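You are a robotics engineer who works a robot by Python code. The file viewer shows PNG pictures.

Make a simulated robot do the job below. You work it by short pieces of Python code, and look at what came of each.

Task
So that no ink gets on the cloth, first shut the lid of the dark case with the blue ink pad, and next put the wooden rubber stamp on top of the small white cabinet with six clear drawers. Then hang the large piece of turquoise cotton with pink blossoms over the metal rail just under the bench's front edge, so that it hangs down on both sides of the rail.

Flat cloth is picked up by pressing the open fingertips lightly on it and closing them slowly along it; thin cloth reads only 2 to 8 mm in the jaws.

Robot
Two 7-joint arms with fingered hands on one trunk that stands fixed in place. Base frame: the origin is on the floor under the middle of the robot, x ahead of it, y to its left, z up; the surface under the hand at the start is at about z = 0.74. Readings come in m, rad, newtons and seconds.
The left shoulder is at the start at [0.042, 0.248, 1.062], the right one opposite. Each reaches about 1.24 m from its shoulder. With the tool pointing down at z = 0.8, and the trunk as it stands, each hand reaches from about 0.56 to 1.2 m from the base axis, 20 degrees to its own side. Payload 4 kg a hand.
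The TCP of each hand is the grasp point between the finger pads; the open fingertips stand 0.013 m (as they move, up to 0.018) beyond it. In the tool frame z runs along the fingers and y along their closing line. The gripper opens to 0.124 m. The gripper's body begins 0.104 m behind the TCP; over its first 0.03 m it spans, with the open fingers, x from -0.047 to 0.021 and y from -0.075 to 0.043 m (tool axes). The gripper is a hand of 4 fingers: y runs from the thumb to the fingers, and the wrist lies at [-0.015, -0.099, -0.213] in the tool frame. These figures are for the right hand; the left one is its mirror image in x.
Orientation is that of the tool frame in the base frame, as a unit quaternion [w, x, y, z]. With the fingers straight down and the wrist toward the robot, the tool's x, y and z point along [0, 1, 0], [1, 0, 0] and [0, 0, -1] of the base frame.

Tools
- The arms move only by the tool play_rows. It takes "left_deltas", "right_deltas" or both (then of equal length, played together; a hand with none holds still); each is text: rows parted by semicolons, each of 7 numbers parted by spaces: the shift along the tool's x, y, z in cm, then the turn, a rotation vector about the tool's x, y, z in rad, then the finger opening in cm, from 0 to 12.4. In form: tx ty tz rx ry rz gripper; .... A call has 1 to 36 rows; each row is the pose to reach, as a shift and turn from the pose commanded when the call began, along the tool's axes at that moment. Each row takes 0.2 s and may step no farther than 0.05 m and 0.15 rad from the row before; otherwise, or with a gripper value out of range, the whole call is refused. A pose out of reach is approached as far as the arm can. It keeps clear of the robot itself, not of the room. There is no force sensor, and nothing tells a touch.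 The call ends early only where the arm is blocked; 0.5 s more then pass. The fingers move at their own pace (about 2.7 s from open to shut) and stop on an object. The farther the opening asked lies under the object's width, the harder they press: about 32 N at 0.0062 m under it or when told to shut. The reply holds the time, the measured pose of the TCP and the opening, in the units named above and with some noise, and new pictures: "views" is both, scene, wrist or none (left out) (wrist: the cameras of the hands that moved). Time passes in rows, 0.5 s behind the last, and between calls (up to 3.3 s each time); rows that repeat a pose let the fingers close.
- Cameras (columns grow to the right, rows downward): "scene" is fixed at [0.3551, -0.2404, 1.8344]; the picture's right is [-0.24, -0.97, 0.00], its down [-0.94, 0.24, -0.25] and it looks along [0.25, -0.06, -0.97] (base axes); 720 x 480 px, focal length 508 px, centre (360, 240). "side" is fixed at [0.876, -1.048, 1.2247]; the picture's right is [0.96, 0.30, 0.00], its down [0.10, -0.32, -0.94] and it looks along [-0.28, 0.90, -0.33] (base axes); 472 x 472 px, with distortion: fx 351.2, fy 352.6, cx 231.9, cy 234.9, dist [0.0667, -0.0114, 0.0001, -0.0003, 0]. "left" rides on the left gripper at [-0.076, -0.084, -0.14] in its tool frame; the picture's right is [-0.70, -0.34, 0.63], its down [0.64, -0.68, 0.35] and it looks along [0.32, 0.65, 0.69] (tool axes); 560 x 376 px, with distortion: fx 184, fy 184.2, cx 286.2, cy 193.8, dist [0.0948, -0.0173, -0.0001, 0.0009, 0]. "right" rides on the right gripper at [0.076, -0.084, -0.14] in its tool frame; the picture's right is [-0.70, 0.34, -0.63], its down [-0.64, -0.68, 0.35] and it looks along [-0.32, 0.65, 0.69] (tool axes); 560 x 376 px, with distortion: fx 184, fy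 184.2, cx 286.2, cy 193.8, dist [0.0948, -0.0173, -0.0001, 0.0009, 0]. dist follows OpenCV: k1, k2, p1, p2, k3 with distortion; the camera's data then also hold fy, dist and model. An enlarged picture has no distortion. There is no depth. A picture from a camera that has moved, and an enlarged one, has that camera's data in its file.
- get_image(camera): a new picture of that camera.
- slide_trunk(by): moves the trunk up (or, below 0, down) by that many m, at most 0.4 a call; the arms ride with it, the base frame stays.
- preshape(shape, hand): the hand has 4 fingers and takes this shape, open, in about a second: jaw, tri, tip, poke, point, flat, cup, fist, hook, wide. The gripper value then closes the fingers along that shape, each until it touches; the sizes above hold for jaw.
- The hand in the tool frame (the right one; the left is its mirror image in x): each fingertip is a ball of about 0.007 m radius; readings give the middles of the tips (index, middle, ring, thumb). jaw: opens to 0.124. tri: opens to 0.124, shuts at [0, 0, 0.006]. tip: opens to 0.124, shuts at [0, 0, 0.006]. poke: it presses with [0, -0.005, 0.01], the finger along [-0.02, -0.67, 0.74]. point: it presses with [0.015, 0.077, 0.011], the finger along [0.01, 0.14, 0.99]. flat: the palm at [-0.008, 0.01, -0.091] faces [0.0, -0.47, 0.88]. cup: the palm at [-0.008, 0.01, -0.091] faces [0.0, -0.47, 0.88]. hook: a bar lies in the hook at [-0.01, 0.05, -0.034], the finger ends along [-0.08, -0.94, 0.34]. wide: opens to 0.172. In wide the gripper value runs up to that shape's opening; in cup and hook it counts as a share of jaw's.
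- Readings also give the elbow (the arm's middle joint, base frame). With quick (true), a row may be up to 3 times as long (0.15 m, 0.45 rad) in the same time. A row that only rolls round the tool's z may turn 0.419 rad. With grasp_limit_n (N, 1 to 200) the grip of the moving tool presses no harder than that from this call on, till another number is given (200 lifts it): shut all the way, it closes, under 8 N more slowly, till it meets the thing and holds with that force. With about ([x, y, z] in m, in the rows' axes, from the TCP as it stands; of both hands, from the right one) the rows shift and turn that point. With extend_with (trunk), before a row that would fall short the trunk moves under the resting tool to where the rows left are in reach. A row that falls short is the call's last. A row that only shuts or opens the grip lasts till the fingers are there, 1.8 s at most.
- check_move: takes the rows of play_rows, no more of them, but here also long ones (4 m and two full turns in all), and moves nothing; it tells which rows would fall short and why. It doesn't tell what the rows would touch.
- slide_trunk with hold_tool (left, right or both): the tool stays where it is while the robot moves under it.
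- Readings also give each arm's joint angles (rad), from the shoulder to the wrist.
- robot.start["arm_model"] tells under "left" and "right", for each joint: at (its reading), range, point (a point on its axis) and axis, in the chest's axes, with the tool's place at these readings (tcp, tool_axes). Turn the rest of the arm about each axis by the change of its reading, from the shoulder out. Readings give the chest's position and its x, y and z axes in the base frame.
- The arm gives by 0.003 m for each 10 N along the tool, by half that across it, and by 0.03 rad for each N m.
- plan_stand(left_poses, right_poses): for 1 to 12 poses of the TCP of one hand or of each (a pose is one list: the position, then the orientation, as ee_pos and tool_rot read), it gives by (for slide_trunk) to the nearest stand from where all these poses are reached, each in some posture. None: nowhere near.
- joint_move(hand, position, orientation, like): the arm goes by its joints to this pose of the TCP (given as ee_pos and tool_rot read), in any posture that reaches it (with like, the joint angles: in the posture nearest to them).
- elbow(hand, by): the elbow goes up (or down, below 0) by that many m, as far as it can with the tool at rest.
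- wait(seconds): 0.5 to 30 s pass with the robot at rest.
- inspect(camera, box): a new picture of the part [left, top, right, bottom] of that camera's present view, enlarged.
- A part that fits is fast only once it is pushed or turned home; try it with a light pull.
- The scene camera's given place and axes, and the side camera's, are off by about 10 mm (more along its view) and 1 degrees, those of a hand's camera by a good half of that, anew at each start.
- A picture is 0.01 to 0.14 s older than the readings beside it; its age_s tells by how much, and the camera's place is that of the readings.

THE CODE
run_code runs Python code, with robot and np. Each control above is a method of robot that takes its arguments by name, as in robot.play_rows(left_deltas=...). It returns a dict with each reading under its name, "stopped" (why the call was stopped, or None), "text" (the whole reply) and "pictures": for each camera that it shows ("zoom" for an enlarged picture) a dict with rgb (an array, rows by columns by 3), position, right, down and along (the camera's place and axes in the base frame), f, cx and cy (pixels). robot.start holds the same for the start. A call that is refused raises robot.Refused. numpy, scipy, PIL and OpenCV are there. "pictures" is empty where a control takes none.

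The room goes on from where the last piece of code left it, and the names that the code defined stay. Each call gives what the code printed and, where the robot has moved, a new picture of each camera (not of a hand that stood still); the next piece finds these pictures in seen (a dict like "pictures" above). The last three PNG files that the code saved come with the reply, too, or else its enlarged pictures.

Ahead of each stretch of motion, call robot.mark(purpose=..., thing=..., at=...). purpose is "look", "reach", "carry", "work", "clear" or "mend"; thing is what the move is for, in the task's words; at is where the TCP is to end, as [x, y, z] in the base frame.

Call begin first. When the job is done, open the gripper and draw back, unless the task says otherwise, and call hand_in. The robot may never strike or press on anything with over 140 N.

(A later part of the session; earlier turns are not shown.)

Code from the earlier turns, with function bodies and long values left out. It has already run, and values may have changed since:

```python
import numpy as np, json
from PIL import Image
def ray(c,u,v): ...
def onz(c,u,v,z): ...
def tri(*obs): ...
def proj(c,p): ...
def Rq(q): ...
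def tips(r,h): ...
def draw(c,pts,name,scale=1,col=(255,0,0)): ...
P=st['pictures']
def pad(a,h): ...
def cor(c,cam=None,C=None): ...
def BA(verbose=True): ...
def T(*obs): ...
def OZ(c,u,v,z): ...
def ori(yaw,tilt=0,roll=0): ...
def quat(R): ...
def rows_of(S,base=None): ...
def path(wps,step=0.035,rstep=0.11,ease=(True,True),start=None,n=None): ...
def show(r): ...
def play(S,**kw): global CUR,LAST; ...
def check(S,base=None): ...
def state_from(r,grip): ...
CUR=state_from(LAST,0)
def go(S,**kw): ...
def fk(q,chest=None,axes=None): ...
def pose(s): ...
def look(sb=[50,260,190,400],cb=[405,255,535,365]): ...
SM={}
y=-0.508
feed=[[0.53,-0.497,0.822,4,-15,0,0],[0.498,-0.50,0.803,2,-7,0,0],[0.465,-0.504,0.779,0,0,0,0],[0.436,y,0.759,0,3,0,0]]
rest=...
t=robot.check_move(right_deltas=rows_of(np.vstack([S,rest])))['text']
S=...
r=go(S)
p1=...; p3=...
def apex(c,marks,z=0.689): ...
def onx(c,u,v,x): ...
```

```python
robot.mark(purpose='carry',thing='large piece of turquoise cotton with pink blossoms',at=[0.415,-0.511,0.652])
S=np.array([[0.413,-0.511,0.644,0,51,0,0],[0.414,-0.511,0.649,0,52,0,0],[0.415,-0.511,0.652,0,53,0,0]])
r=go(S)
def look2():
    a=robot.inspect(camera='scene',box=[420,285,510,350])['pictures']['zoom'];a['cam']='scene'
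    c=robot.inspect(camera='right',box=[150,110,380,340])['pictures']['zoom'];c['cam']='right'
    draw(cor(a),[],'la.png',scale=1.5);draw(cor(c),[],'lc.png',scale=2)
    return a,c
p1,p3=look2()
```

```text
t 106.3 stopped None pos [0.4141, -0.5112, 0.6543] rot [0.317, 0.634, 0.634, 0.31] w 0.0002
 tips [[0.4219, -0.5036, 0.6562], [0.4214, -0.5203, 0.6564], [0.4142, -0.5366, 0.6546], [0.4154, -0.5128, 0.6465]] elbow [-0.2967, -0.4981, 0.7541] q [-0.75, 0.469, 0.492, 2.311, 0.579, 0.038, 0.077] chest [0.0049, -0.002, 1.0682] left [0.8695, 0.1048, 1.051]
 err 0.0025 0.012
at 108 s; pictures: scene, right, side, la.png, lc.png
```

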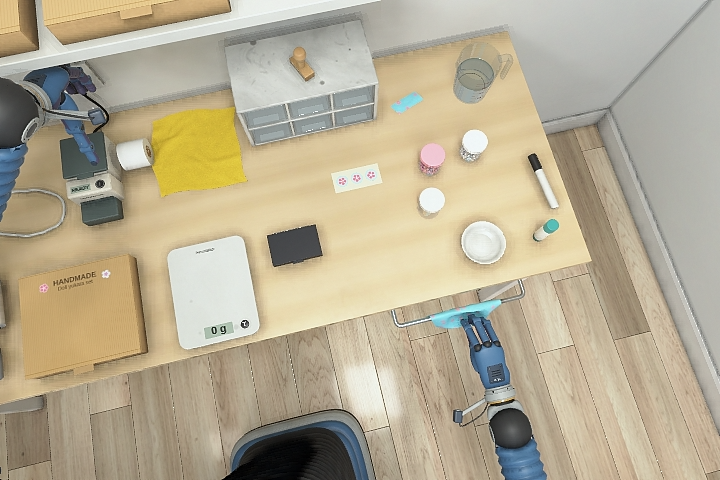

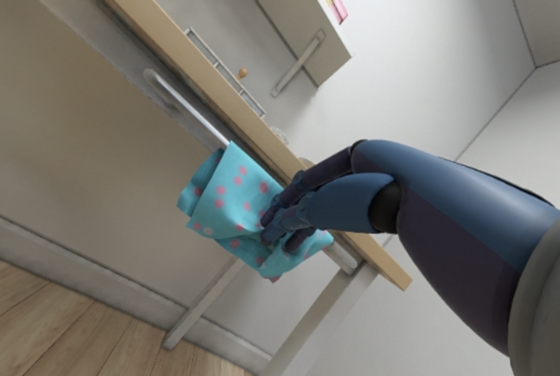

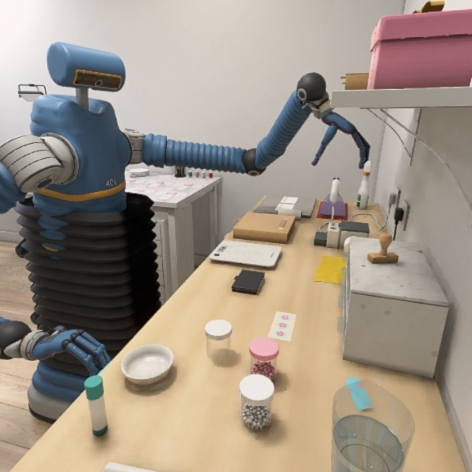

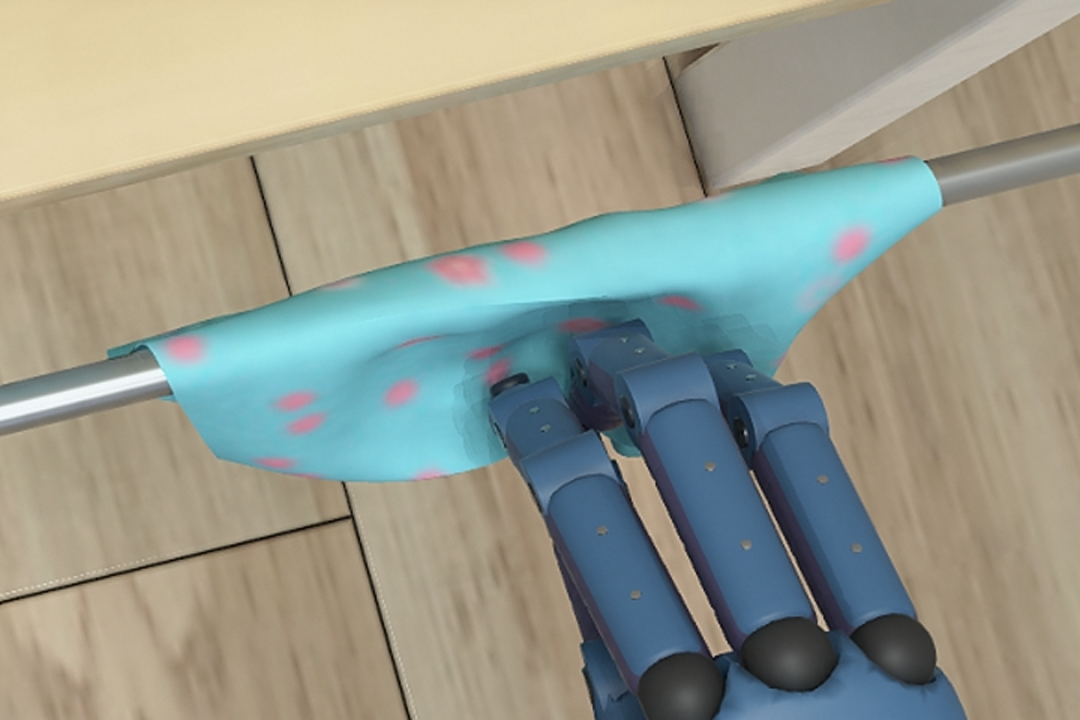

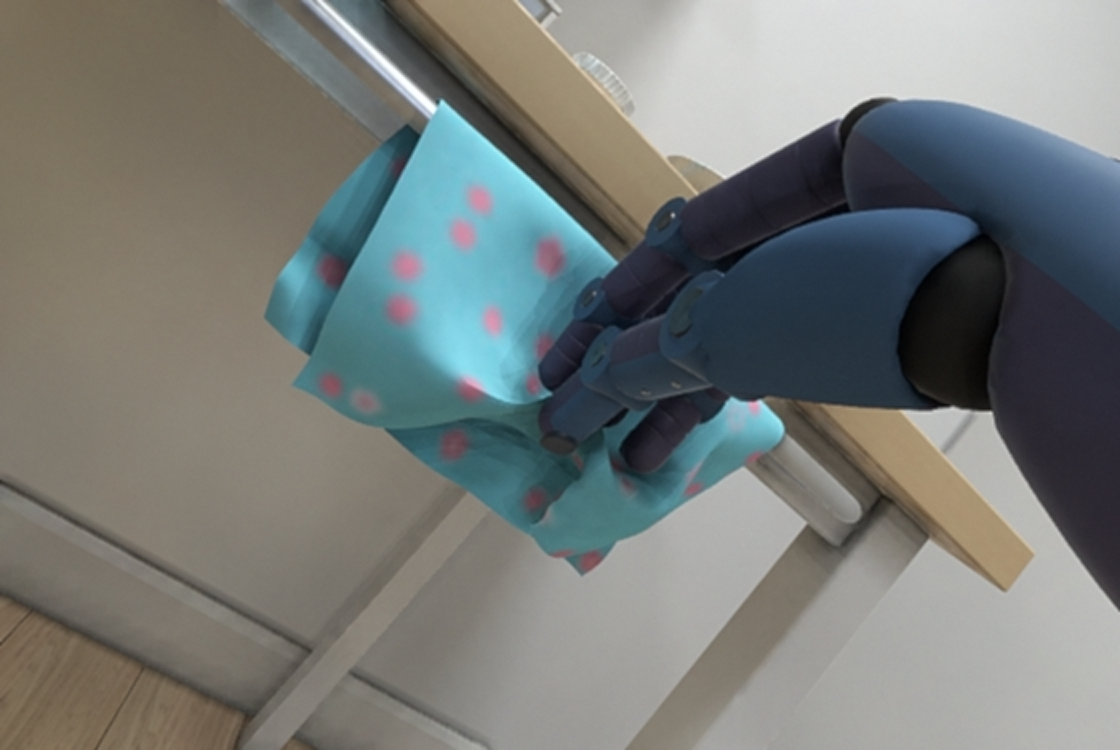

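```python
apex(p1,{'bigF':(458,268),'edgeR':(185,347)})
yt=ori(*CUR[3:6])[:,1];S=[]
for g,sh,bk in [(0.8,0.2,0),(1.7,0.6,0),(2.6,1.05,0.2),(3.4,1.45,1.0),(4.2,1.7,2.3),(5.0,1.8,3.6),(5.0,1.8,4.3)]:
    s=CUR.copy();s[:3]+=-yt*sh/100+np.array([-bk/100,0,0]);s[6]=g;S.append(s)
S=np.array(S);print(S[:,:3].round(4))
robot.mark(purpose='clear',thing='large piece of turquoise cotton with pink blossoms',at=[float(v) for v in S[-1,:3]])
r=go(S)
p1,p3=look2()
```

```text
bigF s 0.0905 at [ 0.4508 -0.4908  0.689 ] -> s on top approx 0.0968
edgeR s 0.0906 at [ 0.4484 -0.4327  0.689 ] -> s on top approx 0.0945
[[ 0.4138 -0.511   0.6504]
 [ 0.4114 -0.511   0.6472]
 [ 0.4067 -0.511   0.6436]
 [ 0.3963 -0.511   0.6404]
 [ 0.3818 -0.511   0.6384]
 [ 0.3682 -0.511   0.6376]
 [ 0.3612 -0.511   0.6376]]
t 110.6 stopped None pos [0.3602, -0.5116, 0.6417] rot [0.317, 0.634, 0.634, 0.31] w 0.0467
 tips [[0.3827, -0.5031, 0.6639], [0.383, -0.5208, 0.6633], [0.3794, -0.5374, 0.6673], [0.3478, -0.5122, 0.6133]] elbow [-0.3426, -0.4929, 0.8048] q [-0.892, 0.454, 0.503, 2.318, 0.567, 0.169, 0.089] chest [0.0046, -0.0019, 1.0682] left [0.8695, 0.1047, 1.0509]
 err 0.0042 0.012
at 111 s; pictures: scene, right, side, la.png, lc.png
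```

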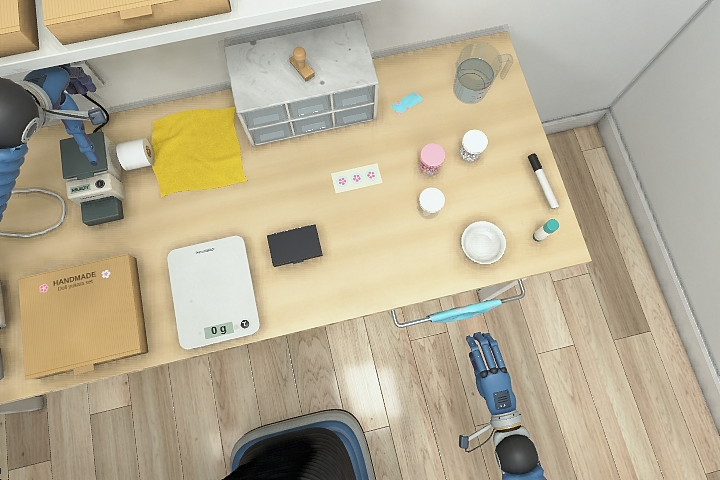

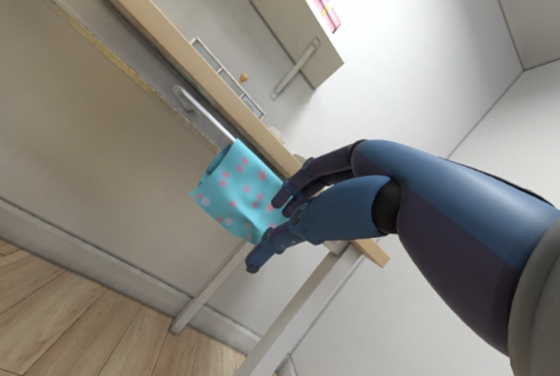

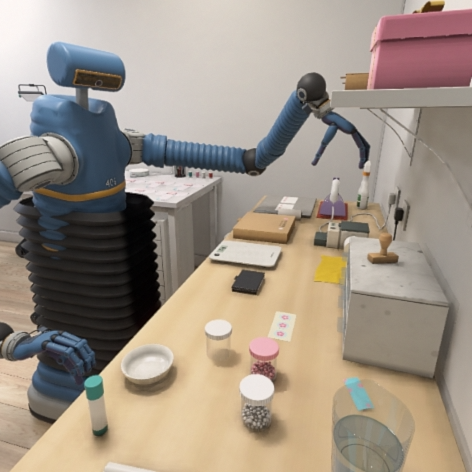

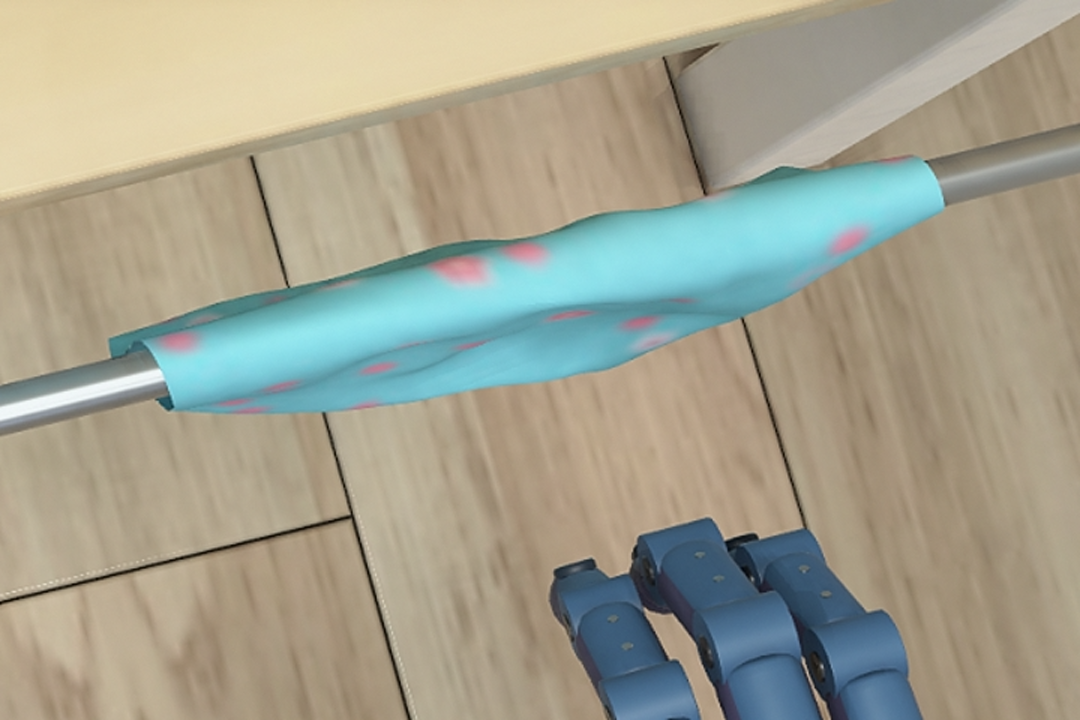

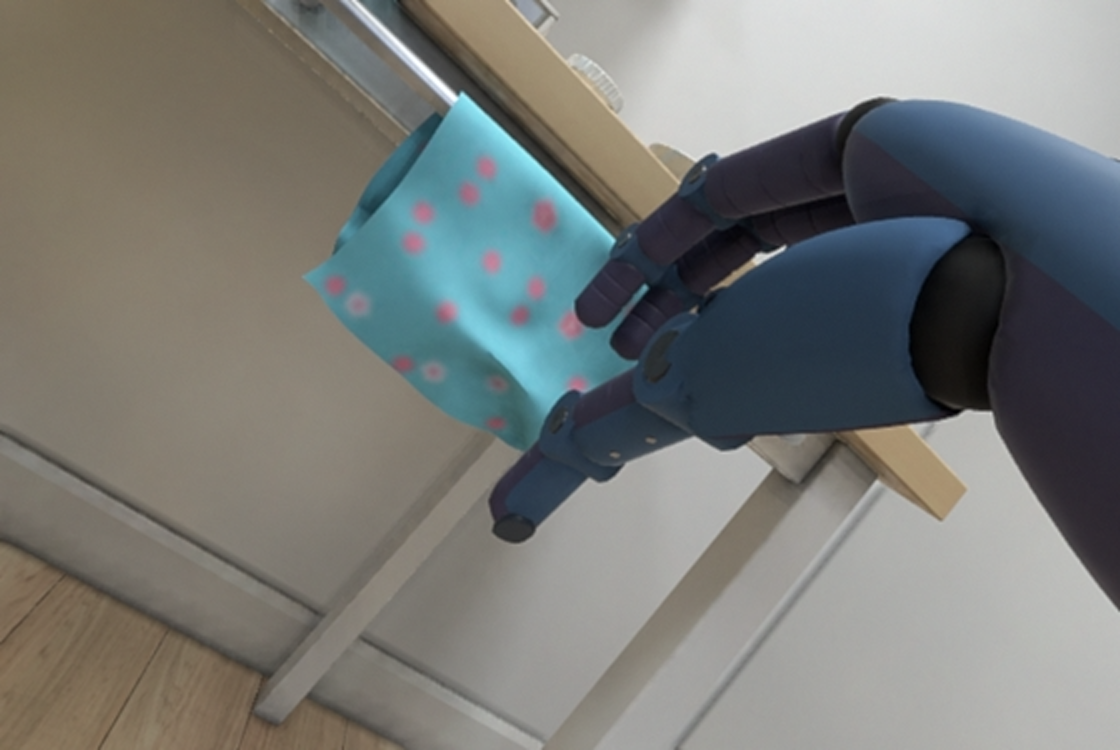

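```python
ref=p1
robot.mark(purpose='clear',thing='large piece of turquoise cotton with pink blossoms',at=[0.305,-0.64,0.69])
S=path([[0.33,-0.56,0.655,6,45,0,8.5],[0.305,-0.64,0.69,15,28,0,12.4]],step=0.025,rstep=0.1);print(len(S))
r=go(S)
r=robot.wait(seconds=4);print(r['time_s'],r['right_grip_width'])
a=robot.inspect(camera='scene',box=[420,285,510,350])['pictures']['zoom'];a['cam']='scene'
def blob(c,u,v,w=26):
    im=c['rgb'].astype(float);u=int(u/1.5);v=int(v/1.5);p=im[v-w//2:v+w//2,u-w:u+w];m=np.clip(p[...,0]-p[...,1]-20,0,None)
    yy,xx=np.mgrid[:m.shape[0],:m.shape[1]];return np.array([(xx*m).sum(),(yy*m).sum()])/m.sum()
for u,v in [(458,268),(180,342),(848,240)]: print('shift px',(blob(a,u,v)-blob(ref,u,v)).round(2))
g=robot.get_image(camera='right')['pictures']['right'];g['cam']='right'
uv=proj(cor(g),[0.44,-0.51,0.64]);print(uv)
c=robot.inspect(camera='right',box=[int(max(0,uv[0]-70)),int(max(0,uv[1]-65)),int(uv[0]+70),int(uv[1]+65)])['pictures']['zoom']
Image.fromarray(c['rgb']).save('fin_cloth.png')
s=robot.get_image(camera='scene')['pictures']['scene']['rgb']
d=np.abs(s.astype(int)-P['scene']['rgb'].astype(int)).max(2)
Image.fromarray(np.clip(d*3,0,255).astype(np.uint8)).save('diff.png')
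x=robot.inspect(camera='side',box=[220,225,410,305])['pictures']['zoom'];Image.fromarray(x['rgb']).resize((944,944)).save('fin_side.png')
```

```text
9
t 113.6 stopped None pos [0.3034, -0.6417, 0.6951] rot [0.145, 0.593, 0.769, 0.189] w 0.1139
 tips [[0.3596, -0.619, 0.7203], [0.3638, -0.6356, 0.7202], [0.3676, -0.6517, 0.7245], [0.2486, -0.6561, 0.6621]] elbow [-0.3335, -0.5899, 0.9439] q [-1.152, 0.654, 1.011, 2.222, -1.056, 0.483, 2.08] chest [0.0056, -0.003, 1.066] left [0.8694, 0.1048, 1.0515]
 err 0.0056 0.009
117.9 0.1159
shift px [0.02 0.01]
shift px [ 0.05 -0.01]
shift px [-0.02 -0.12]
[218.55348832 155.21088053]
at 121 s; pictures: scene, right, side, fin_cloth.png, diff.png, fin_side.png
```

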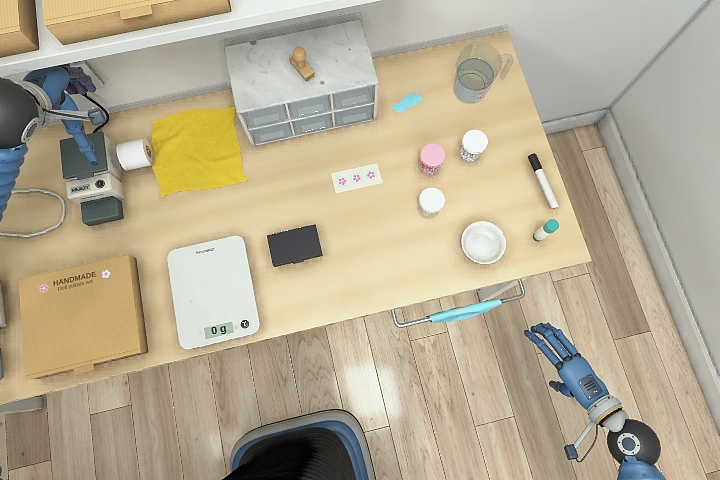

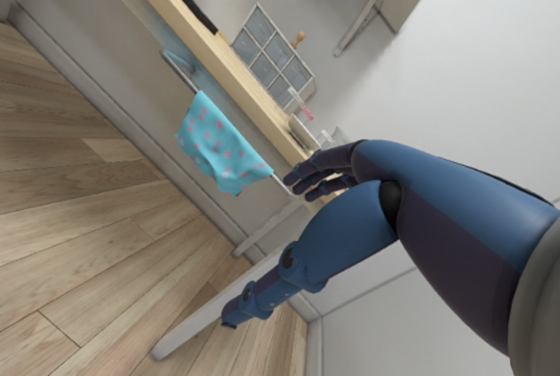

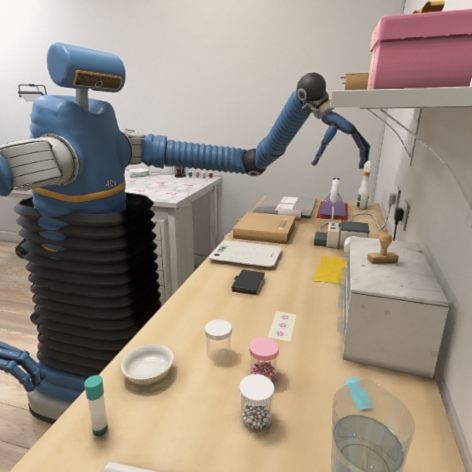

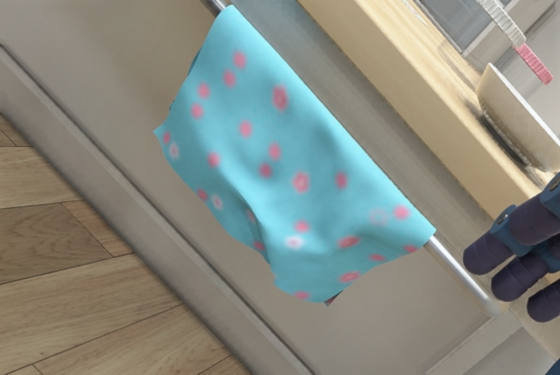

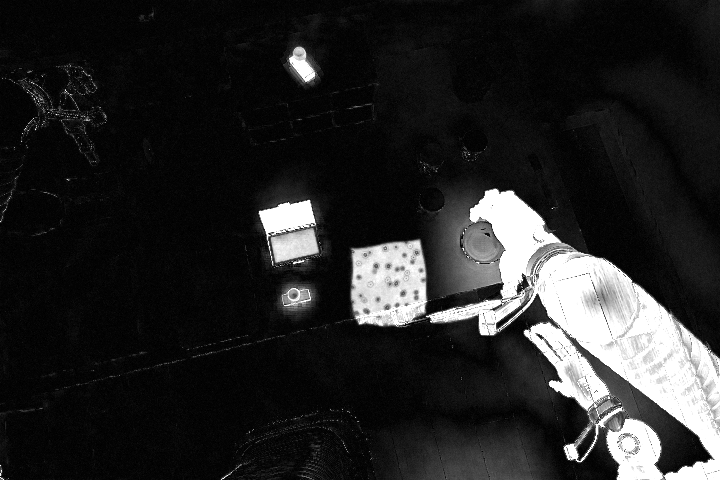

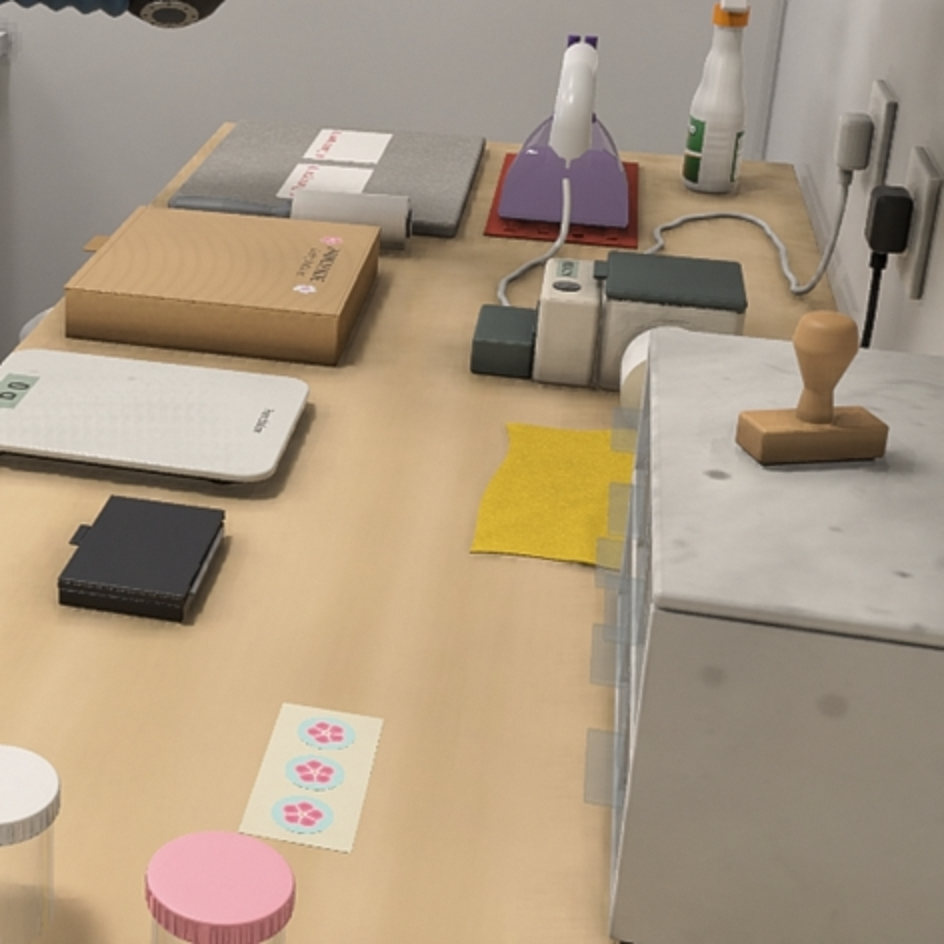

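Request:
hand_in()

```text
Handed in.
```

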